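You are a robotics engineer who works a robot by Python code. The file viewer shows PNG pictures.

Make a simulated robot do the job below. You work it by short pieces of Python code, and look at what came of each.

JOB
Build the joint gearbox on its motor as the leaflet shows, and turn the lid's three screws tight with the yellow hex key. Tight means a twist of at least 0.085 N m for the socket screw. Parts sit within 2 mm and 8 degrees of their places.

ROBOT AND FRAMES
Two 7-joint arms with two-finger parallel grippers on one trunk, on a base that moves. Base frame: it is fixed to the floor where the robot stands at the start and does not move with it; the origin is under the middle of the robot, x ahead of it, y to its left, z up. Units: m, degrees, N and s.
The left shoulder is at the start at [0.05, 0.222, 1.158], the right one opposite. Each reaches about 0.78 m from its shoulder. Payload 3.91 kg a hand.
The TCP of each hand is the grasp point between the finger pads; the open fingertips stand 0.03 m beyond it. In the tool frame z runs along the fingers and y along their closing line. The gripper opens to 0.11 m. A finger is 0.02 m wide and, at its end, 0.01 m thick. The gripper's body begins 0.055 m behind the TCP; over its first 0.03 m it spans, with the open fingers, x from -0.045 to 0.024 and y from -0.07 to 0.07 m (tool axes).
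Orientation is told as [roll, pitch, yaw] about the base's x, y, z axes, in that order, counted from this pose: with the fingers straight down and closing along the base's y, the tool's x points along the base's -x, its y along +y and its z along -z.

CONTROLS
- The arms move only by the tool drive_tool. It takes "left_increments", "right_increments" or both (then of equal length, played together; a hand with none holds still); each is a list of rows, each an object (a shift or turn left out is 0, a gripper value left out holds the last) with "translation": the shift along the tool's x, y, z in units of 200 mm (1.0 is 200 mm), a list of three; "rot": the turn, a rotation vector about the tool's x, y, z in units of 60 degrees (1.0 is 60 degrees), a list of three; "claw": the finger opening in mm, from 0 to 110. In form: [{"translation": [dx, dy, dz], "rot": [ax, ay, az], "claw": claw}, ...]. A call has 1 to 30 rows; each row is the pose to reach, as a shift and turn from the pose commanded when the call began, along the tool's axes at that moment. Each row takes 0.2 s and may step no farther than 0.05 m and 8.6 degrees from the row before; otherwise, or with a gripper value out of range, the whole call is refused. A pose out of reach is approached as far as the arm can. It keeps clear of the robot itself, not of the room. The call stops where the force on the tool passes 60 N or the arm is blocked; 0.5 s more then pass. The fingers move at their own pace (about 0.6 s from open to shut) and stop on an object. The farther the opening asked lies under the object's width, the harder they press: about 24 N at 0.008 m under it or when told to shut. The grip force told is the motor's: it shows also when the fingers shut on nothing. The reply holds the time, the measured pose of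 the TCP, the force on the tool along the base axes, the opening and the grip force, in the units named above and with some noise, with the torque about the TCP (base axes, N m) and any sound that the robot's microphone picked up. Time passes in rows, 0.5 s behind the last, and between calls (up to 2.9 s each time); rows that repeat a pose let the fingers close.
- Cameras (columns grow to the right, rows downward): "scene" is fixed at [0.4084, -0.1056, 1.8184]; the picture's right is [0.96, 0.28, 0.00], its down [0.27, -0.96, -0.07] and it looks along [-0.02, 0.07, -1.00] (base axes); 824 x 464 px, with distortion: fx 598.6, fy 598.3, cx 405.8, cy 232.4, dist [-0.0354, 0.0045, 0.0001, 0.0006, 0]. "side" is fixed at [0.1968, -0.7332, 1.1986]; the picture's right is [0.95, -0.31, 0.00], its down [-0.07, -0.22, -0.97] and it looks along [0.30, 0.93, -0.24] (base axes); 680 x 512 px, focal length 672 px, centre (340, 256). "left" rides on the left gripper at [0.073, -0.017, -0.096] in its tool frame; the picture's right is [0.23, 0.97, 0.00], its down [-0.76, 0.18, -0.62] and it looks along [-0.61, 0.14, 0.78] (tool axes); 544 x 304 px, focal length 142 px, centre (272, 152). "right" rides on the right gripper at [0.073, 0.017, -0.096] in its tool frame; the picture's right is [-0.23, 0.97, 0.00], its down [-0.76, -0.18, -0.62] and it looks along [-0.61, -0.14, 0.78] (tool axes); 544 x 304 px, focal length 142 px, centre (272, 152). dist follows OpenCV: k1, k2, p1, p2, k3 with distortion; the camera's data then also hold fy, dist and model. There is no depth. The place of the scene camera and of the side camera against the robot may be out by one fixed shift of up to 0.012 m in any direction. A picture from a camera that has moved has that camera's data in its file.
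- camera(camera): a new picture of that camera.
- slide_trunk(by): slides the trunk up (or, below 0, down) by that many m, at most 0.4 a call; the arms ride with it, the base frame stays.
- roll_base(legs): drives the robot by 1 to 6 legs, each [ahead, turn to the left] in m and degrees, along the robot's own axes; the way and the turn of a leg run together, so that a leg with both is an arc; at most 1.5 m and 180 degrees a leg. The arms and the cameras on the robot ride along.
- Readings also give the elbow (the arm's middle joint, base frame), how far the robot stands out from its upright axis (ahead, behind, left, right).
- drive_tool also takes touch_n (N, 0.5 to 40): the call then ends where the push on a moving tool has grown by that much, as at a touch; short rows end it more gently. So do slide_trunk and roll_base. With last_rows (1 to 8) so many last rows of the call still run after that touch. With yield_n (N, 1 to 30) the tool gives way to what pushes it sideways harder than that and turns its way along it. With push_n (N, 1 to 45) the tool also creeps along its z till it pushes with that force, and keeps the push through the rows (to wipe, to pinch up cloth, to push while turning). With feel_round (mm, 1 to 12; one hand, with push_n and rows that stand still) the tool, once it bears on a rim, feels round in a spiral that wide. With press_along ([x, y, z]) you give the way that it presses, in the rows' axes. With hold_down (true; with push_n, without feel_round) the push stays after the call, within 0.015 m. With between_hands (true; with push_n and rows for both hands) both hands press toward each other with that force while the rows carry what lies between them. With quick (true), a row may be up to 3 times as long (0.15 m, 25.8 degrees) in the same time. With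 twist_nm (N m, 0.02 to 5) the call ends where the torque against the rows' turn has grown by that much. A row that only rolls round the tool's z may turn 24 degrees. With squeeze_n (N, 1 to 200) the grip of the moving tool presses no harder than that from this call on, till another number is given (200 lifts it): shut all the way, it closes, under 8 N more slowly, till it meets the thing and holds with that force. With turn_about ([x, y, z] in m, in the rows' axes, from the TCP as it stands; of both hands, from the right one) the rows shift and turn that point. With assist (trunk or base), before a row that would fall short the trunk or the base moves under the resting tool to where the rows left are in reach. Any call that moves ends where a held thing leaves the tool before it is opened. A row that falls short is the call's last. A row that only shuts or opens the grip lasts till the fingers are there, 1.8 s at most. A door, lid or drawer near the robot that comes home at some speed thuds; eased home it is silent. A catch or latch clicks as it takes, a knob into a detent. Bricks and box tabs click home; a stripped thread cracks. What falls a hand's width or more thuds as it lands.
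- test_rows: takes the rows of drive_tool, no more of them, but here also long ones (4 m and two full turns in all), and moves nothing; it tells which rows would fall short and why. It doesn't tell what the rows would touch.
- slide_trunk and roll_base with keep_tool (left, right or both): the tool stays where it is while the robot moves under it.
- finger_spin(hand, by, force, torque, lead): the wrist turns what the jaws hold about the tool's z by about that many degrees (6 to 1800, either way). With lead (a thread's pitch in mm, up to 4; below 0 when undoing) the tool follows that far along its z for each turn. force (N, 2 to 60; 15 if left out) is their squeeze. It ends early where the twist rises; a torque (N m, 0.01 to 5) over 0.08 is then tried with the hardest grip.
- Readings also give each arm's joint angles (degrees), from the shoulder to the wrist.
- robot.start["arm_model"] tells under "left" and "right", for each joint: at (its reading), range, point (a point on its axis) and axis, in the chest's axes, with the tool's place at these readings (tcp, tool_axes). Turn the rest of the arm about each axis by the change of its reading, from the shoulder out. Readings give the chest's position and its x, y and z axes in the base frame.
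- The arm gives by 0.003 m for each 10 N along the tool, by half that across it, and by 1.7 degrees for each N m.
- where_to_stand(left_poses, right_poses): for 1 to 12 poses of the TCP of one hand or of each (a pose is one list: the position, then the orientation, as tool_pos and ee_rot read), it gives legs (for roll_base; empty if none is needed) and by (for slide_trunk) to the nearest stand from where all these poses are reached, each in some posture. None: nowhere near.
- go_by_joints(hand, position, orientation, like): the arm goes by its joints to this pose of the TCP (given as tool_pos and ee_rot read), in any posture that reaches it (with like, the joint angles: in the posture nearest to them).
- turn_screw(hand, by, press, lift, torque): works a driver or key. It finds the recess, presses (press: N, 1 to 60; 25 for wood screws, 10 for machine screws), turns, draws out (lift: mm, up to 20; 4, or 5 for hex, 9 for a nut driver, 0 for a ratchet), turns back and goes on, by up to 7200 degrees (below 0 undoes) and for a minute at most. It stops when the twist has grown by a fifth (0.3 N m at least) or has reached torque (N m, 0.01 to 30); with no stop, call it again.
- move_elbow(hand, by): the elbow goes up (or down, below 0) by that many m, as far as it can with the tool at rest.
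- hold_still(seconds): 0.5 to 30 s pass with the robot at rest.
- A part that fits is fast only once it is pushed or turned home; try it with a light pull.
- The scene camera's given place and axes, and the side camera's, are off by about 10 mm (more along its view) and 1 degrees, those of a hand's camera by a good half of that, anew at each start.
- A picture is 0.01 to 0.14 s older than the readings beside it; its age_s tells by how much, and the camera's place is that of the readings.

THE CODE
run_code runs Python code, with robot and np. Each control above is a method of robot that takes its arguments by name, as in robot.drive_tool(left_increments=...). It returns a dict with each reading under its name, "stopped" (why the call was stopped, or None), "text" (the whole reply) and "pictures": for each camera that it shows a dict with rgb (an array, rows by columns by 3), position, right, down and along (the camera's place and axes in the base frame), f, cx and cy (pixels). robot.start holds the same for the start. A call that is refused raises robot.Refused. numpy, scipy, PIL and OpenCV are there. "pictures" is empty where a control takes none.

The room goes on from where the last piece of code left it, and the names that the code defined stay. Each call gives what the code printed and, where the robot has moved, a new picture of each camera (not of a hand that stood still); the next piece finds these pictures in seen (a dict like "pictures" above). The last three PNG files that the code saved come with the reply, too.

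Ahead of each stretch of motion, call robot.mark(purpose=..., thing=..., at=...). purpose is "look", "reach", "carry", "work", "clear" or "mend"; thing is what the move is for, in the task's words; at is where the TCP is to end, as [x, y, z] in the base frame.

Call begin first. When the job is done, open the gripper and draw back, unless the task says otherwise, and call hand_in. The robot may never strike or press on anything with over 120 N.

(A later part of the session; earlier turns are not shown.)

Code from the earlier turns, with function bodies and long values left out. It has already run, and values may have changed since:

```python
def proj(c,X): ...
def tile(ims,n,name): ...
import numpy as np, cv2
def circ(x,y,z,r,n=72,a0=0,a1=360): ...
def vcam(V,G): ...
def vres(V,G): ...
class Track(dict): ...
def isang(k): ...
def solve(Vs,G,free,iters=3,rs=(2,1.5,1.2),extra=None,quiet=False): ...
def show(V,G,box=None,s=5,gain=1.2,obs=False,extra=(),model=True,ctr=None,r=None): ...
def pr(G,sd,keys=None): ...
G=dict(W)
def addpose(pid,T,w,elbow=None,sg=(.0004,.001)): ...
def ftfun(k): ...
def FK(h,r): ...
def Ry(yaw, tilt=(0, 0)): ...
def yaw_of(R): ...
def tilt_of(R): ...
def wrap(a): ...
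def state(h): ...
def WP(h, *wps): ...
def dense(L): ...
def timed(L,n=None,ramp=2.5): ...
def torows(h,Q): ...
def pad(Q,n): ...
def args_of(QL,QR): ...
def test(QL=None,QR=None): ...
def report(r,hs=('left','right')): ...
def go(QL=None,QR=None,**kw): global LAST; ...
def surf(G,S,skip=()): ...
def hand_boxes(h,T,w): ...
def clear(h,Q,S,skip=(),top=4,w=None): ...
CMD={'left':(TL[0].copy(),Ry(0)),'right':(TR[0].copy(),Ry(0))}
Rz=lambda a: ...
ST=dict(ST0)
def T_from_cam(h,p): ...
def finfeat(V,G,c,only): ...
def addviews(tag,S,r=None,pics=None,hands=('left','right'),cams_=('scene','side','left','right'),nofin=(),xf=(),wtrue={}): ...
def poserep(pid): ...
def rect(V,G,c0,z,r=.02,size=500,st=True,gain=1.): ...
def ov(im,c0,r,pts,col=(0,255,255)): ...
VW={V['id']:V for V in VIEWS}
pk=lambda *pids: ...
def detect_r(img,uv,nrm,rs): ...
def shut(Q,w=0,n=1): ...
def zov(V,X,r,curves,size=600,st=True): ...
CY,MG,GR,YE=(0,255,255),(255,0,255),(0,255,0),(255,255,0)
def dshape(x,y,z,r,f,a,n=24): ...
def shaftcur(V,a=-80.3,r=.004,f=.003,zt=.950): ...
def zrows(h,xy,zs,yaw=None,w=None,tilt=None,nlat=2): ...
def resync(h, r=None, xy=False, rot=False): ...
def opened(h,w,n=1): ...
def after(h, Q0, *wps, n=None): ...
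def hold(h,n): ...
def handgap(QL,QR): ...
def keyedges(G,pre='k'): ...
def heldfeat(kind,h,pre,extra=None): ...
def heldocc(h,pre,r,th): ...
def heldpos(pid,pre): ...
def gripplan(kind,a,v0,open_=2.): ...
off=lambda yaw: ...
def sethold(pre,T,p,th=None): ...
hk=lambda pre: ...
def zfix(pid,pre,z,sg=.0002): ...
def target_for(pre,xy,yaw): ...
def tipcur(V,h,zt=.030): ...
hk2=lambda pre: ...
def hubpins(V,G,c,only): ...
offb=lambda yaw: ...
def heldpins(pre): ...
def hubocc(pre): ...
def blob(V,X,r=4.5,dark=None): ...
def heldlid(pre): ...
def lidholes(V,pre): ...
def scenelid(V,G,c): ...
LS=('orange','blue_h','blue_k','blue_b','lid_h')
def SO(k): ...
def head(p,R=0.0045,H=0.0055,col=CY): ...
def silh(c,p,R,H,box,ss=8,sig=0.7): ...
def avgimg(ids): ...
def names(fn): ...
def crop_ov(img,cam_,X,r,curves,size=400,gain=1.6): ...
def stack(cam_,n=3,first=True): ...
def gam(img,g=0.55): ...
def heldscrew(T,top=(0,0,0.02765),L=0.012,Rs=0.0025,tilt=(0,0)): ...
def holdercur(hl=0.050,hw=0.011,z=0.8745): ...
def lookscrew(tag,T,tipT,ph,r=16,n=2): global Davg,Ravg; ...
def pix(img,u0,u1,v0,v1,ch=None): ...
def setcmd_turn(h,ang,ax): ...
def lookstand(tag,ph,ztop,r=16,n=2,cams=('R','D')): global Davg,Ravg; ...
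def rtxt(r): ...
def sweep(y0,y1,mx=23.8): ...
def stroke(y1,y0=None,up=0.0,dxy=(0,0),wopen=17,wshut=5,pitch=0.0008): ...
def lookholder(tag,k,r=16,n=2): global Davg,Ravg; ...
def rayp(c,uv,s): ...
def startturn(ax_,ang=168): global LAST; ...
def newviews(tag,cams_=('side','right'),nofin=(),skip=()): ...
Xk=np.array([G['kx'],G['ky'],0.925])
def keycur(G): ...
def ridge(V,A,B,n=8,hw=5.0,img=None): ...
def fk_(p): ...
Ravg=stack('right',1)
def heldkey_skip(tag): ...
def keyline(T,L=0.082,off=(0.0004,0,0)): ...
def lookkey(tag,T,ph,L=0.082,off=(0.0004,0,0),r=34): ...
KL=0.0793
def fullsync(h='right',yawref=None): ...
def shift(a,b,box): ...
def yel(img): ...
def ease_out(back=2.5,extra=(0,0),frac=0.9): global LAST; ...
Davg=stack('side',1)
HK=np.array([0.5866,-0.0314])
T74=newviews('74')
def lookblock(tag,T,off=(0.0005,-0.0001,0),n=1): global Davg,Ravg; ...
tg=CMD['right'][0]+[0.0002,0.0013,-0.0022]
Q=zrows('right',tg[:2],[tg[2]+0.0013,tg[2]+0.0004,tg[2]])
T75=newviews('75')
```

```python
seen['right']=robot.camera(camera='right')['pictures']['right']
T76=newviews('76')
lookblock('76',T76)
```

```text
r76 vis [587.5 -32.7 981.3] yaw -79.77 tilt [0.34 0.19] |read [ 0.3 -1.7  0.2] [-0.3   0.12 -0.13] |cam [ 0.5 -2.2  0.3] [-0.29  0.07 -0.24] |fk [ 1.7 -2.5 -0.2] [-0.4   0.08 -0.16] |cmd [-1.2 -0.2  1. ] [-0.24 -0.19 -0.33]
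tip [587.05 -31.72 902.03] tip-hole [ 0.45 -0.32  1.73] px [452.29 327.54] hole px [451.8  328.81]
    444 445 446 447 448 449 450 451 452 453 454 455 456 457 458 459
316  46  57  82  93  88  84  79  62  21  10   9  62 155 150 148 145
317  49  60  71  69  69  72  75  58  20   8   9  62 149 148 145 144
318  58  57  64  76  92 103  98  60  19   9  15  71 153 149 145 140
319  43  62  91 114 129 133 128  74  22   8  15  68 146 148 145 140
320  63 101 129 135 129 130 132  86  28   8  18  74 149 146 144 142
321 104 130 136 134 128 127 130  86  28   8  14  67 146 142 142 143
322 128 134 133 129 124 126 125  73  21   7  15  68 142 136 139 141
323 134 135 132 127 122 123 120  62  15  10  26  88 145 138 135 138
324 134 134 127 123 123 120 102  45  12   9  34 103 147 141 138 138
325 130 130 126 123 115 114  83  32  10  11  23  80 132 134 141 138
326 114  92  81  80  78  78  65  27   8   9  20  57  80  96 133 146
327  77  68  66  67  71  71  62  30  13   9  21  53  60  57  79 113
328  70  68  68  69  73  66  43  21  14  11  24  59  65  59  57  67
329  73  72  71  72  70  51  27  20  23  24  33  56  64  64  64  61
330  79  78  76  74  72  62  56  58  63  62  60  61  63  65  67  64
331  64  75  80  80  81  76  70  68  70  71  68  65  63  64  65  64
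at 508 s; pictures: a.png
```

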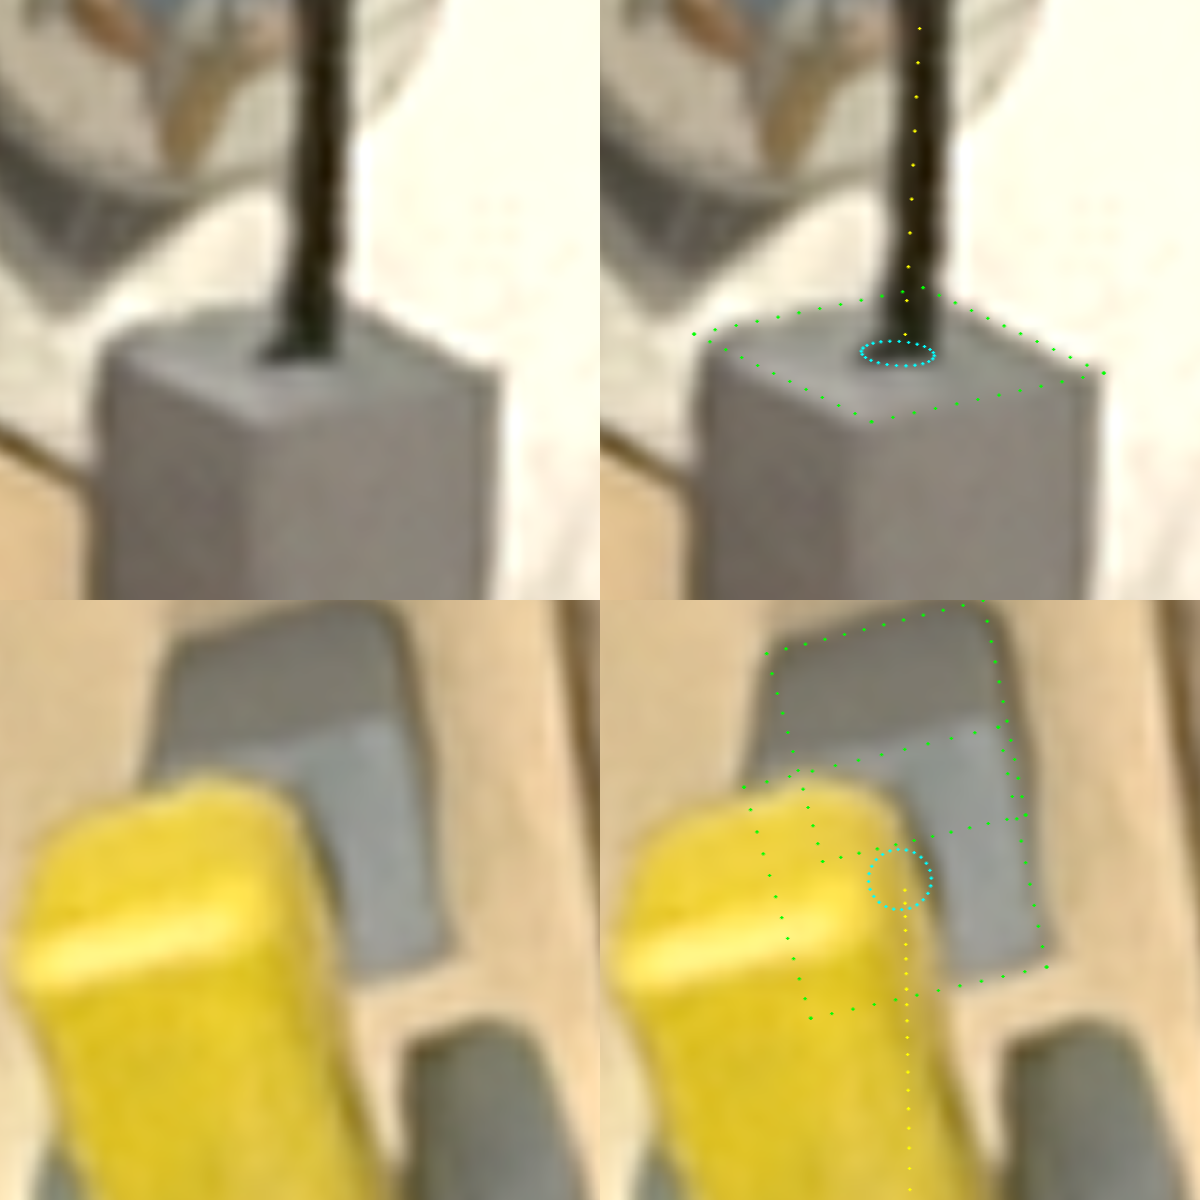

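```python
c0=CMD['right'][0].copy()
xy=c0[:2]+[-0.0006,0.0012]
Q=zrows('right',xy,c0[2]-np.array([0.0001,0.0003,0.001,0.002,0.003,0.0045,0.007,0.011,0.016,0.021,0.026,0.031,0.035,0.038,0.040,0.0412]))
print(test(None,Q)['text'])
r=go(None,Q,touch_n=4)
```

```text
every row is in reach
every row is in reach
t 511.7 stopped: None
right pos [ 0.5885 -0.0327  0.9412] rpy [-0.4, -0.2, -79.9] F [-1.1, -3.4, -0.1] M [-0.06, 0.01, 0.0] w 0.0153 g 24.0 | meas-cmd [ 2.8 -1.   0.1] [-0.37  0.36  0.2 ] fk-cmd [ 2.4 -0.6 -0.7] q [85.1, -3.4, -89.1, 32.6, -93.5, 87.0, -64.0]
  > right joints allow a turn about the tool's z of: [230.0, -100.0]
at 512 s; pictures: scene, right, side
```

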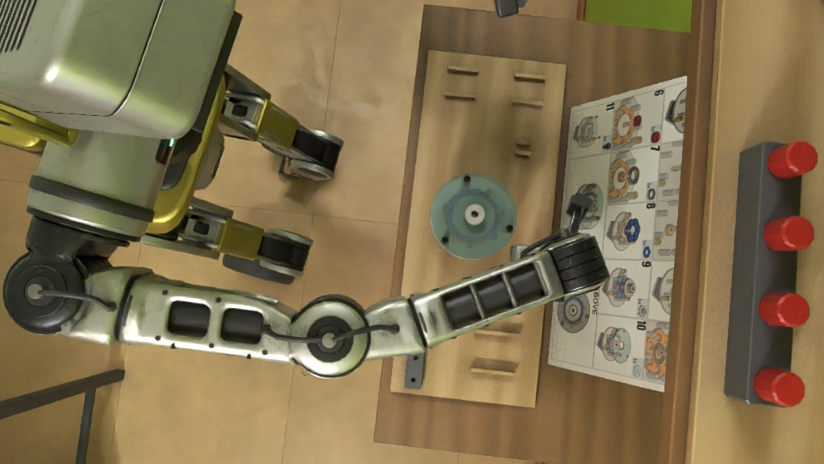

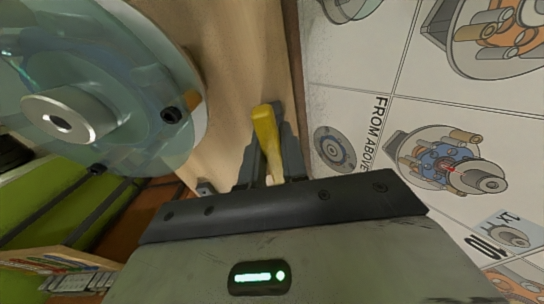

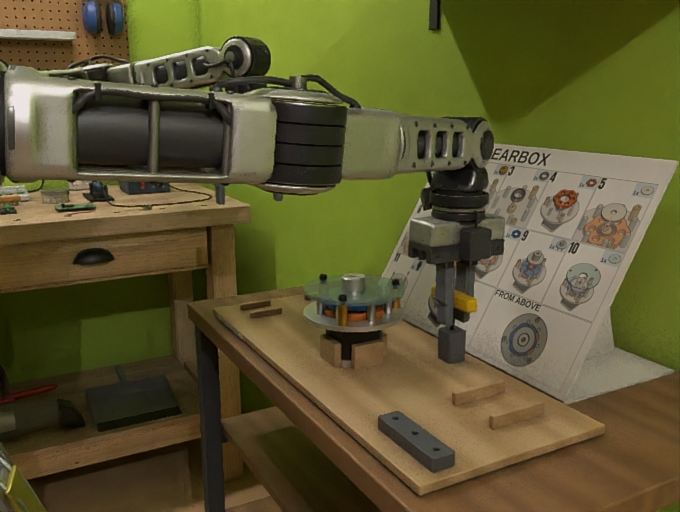

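```python
robot.mark(purpose='clear',thing='yellow hex key',at=[0.43,-0.22,1.08])
Qa=opened('right',36)
Q=after('right',Qa,dict(z=1.015,r=0.025),dict(p=(0.43,-0.22,1.08),w=60,tilt=(0,0)),n=13)
print(np.round(Q,4)); print(clear('right',Q,ST,())); print(test(None,Q)['text'])
r=go(None,Q)
```

```text
[[  0.5857  -0.0317   0.9411 -80.1      0.1     -0.      36.    ]
 [  0.5857  -0.0317   0.9473 -80.1      0.1      0.      36.    ]
 [  0.5857  -0.0317   0.9657 -80.1      0.1      0.      36.    ]
 [  0.5856  -0.0319   0.9947 -80.1      0.0999   0.      36.023 ]
 [  0.5751  -0.0445   1.0187 -80.1      0.0932   0.      37.6316]
 [  0.5565  -0.067    1.0272 -80.1      0.0812   0.      40.5024]
 [  0.5377  -0.0897   1.035  -80.1      0.0692   0.      43.3952]
 [  0.519   -0.1124   1.0429 -80.1      0.0571   0.      46.2881]
 [  0.5002  -0.1351   1.0507 -80.1      0.0451   0.      49.1809]
 [  0.4814  -0.1578   1.0585 -80.1      0.033    0.      52.0737]
 [  0.4627  -0.1805   1.0664 -80.1      0.021    0.      54.9665]
 [  0.4449  -0.202    1.0738 -80.1      0.0095   0.      57.7089]
 [  0.4337  -0.2156   1.0785 -80.1      0.0024   0.      59.433 ]
 [  0.43    -0.22     1.08   -80.1      0.       0.      60.    ]]
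[('key', 9.0, 'row', 2, 'box', 0), ('hubb', 48.9, 'row', 0, 'box', 6), ('leaflet', 50.1, 'row', 0, 'box', 6)]
every row is in reach
every row is in reach
t 515.1 stopped: None
right pos [ 0.4329 -0.2224  1.0809] rpy [0.0, 0.1, -79.9] F [1.2, 0.6, 0.1] M [0.0, 0.01, -0.02] w 0.0595 g 0.0 | meas-cmd [ 2.9 -2.4  0.9] [0.1  0.02 0.2 ] fk-cmd [ 3.6 -3.   1.4] q [96.4, 50.2, -79.8, 103.2, -82.3, 103.7, -45.8]
  > right joints allow a turn about the tool's z of: [220.0, -120.0]
at 515 s; pictures: scene, right, side
```

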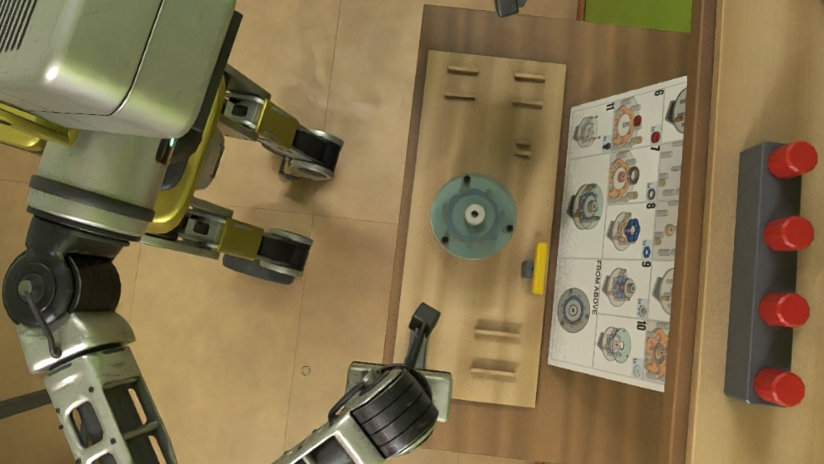

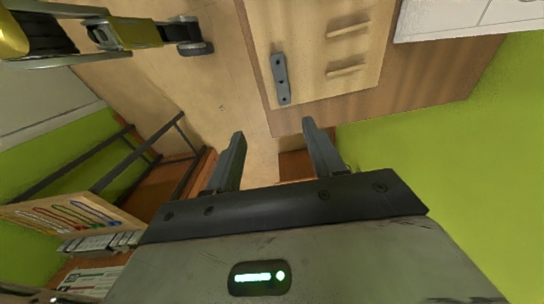

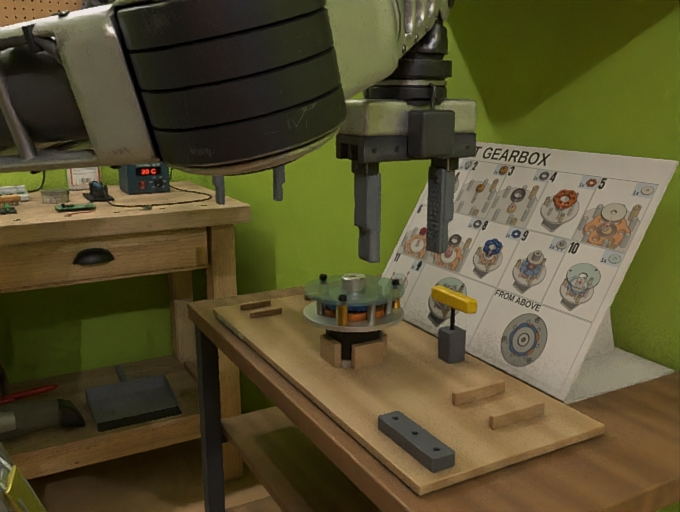

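```python
addviews('77',ST,hands=('right',),cams_=('scene','side'))
Davg=stack('side',2); Savg=stack('scene',2)
vs=[]
for k in ['D77','S77']:
    VW[k]['skip']=tuple(LS)+('soh','so0_t','so1_t','so2_t'); vs.append(VW[k])
G1=dict(G)
fr=['gx','gy','lid1x','lid1y','lid1z','hub1x','hub1y','hub1z']
solve(vs,G1,fr,4,rs=(2,1.5,1.2),quiet=True)
print({k:round(float(G1[k])*1000,2) for k in fr})
gc=np.array([G['gx'],G['gy'],0.94])
ims=[crop_ov(gam(Davg,0.8),vcam(VW['D77'],G),gc,58,[],size=800,gain=1.5),crop_ov(Savg,vcam(VW['S77'],G),gc+[0,0,0.01],52,[],size=800,gain=1.4)]
tile(ims,2,'a.png')
tile([crop_ov(gam(Davg,0.8),vcam(VW['D77'],G),Xk,42,keycur(G),size=600,gain=1.3),crop_ov(Savg,vcam(VW['S77'],G),Xk,36,keycur(G),size=600,gain=1.2)],2,'b.png')
```

```text
{'gx': 472.1, 'gy': 14.78, 'lid1x': 472.55, 'lid1y': 15.54, 'lid1z': 952.25, 'hub1x': 472.14, 'hub1y': 15.24, 'hub1z': 966.93}
at 515 s; pictures: a.png, b.png
```

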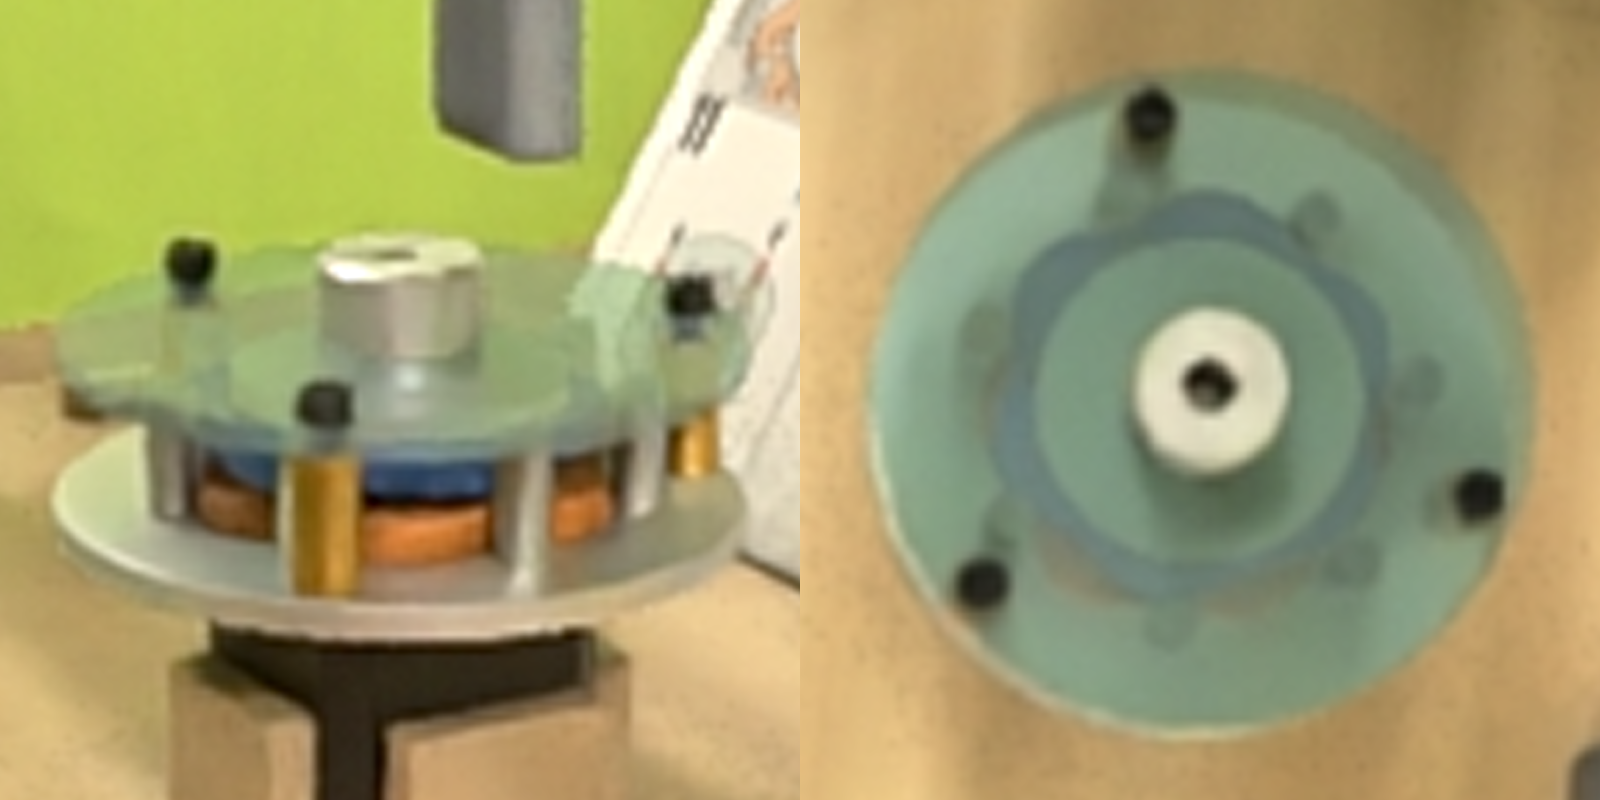

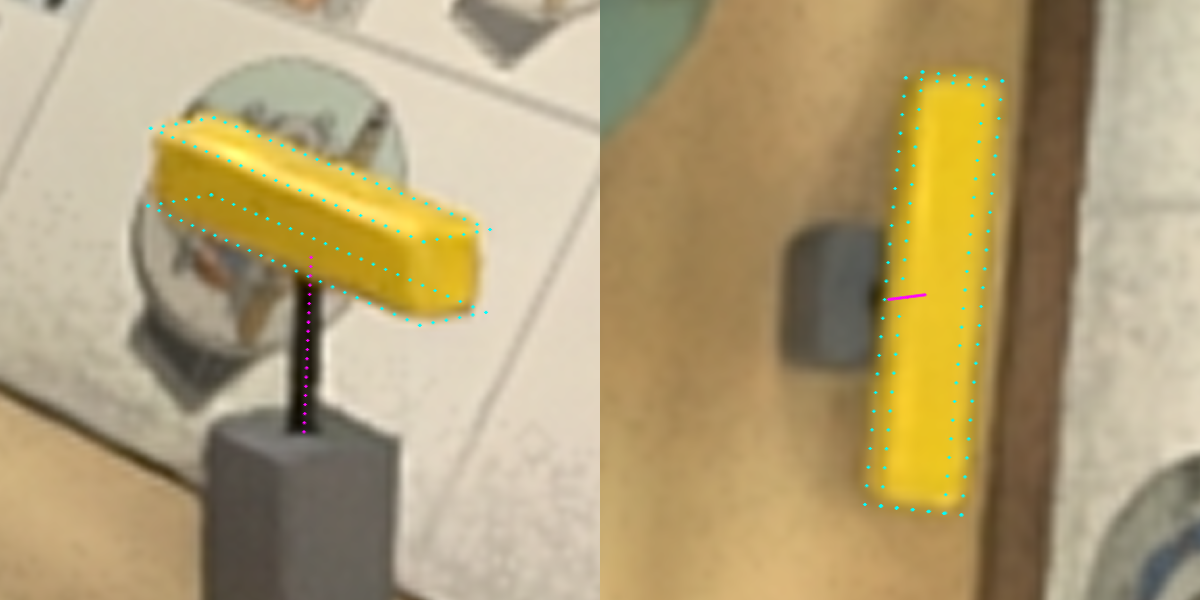

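Request:
hand_in()

```text
Handed in.
```

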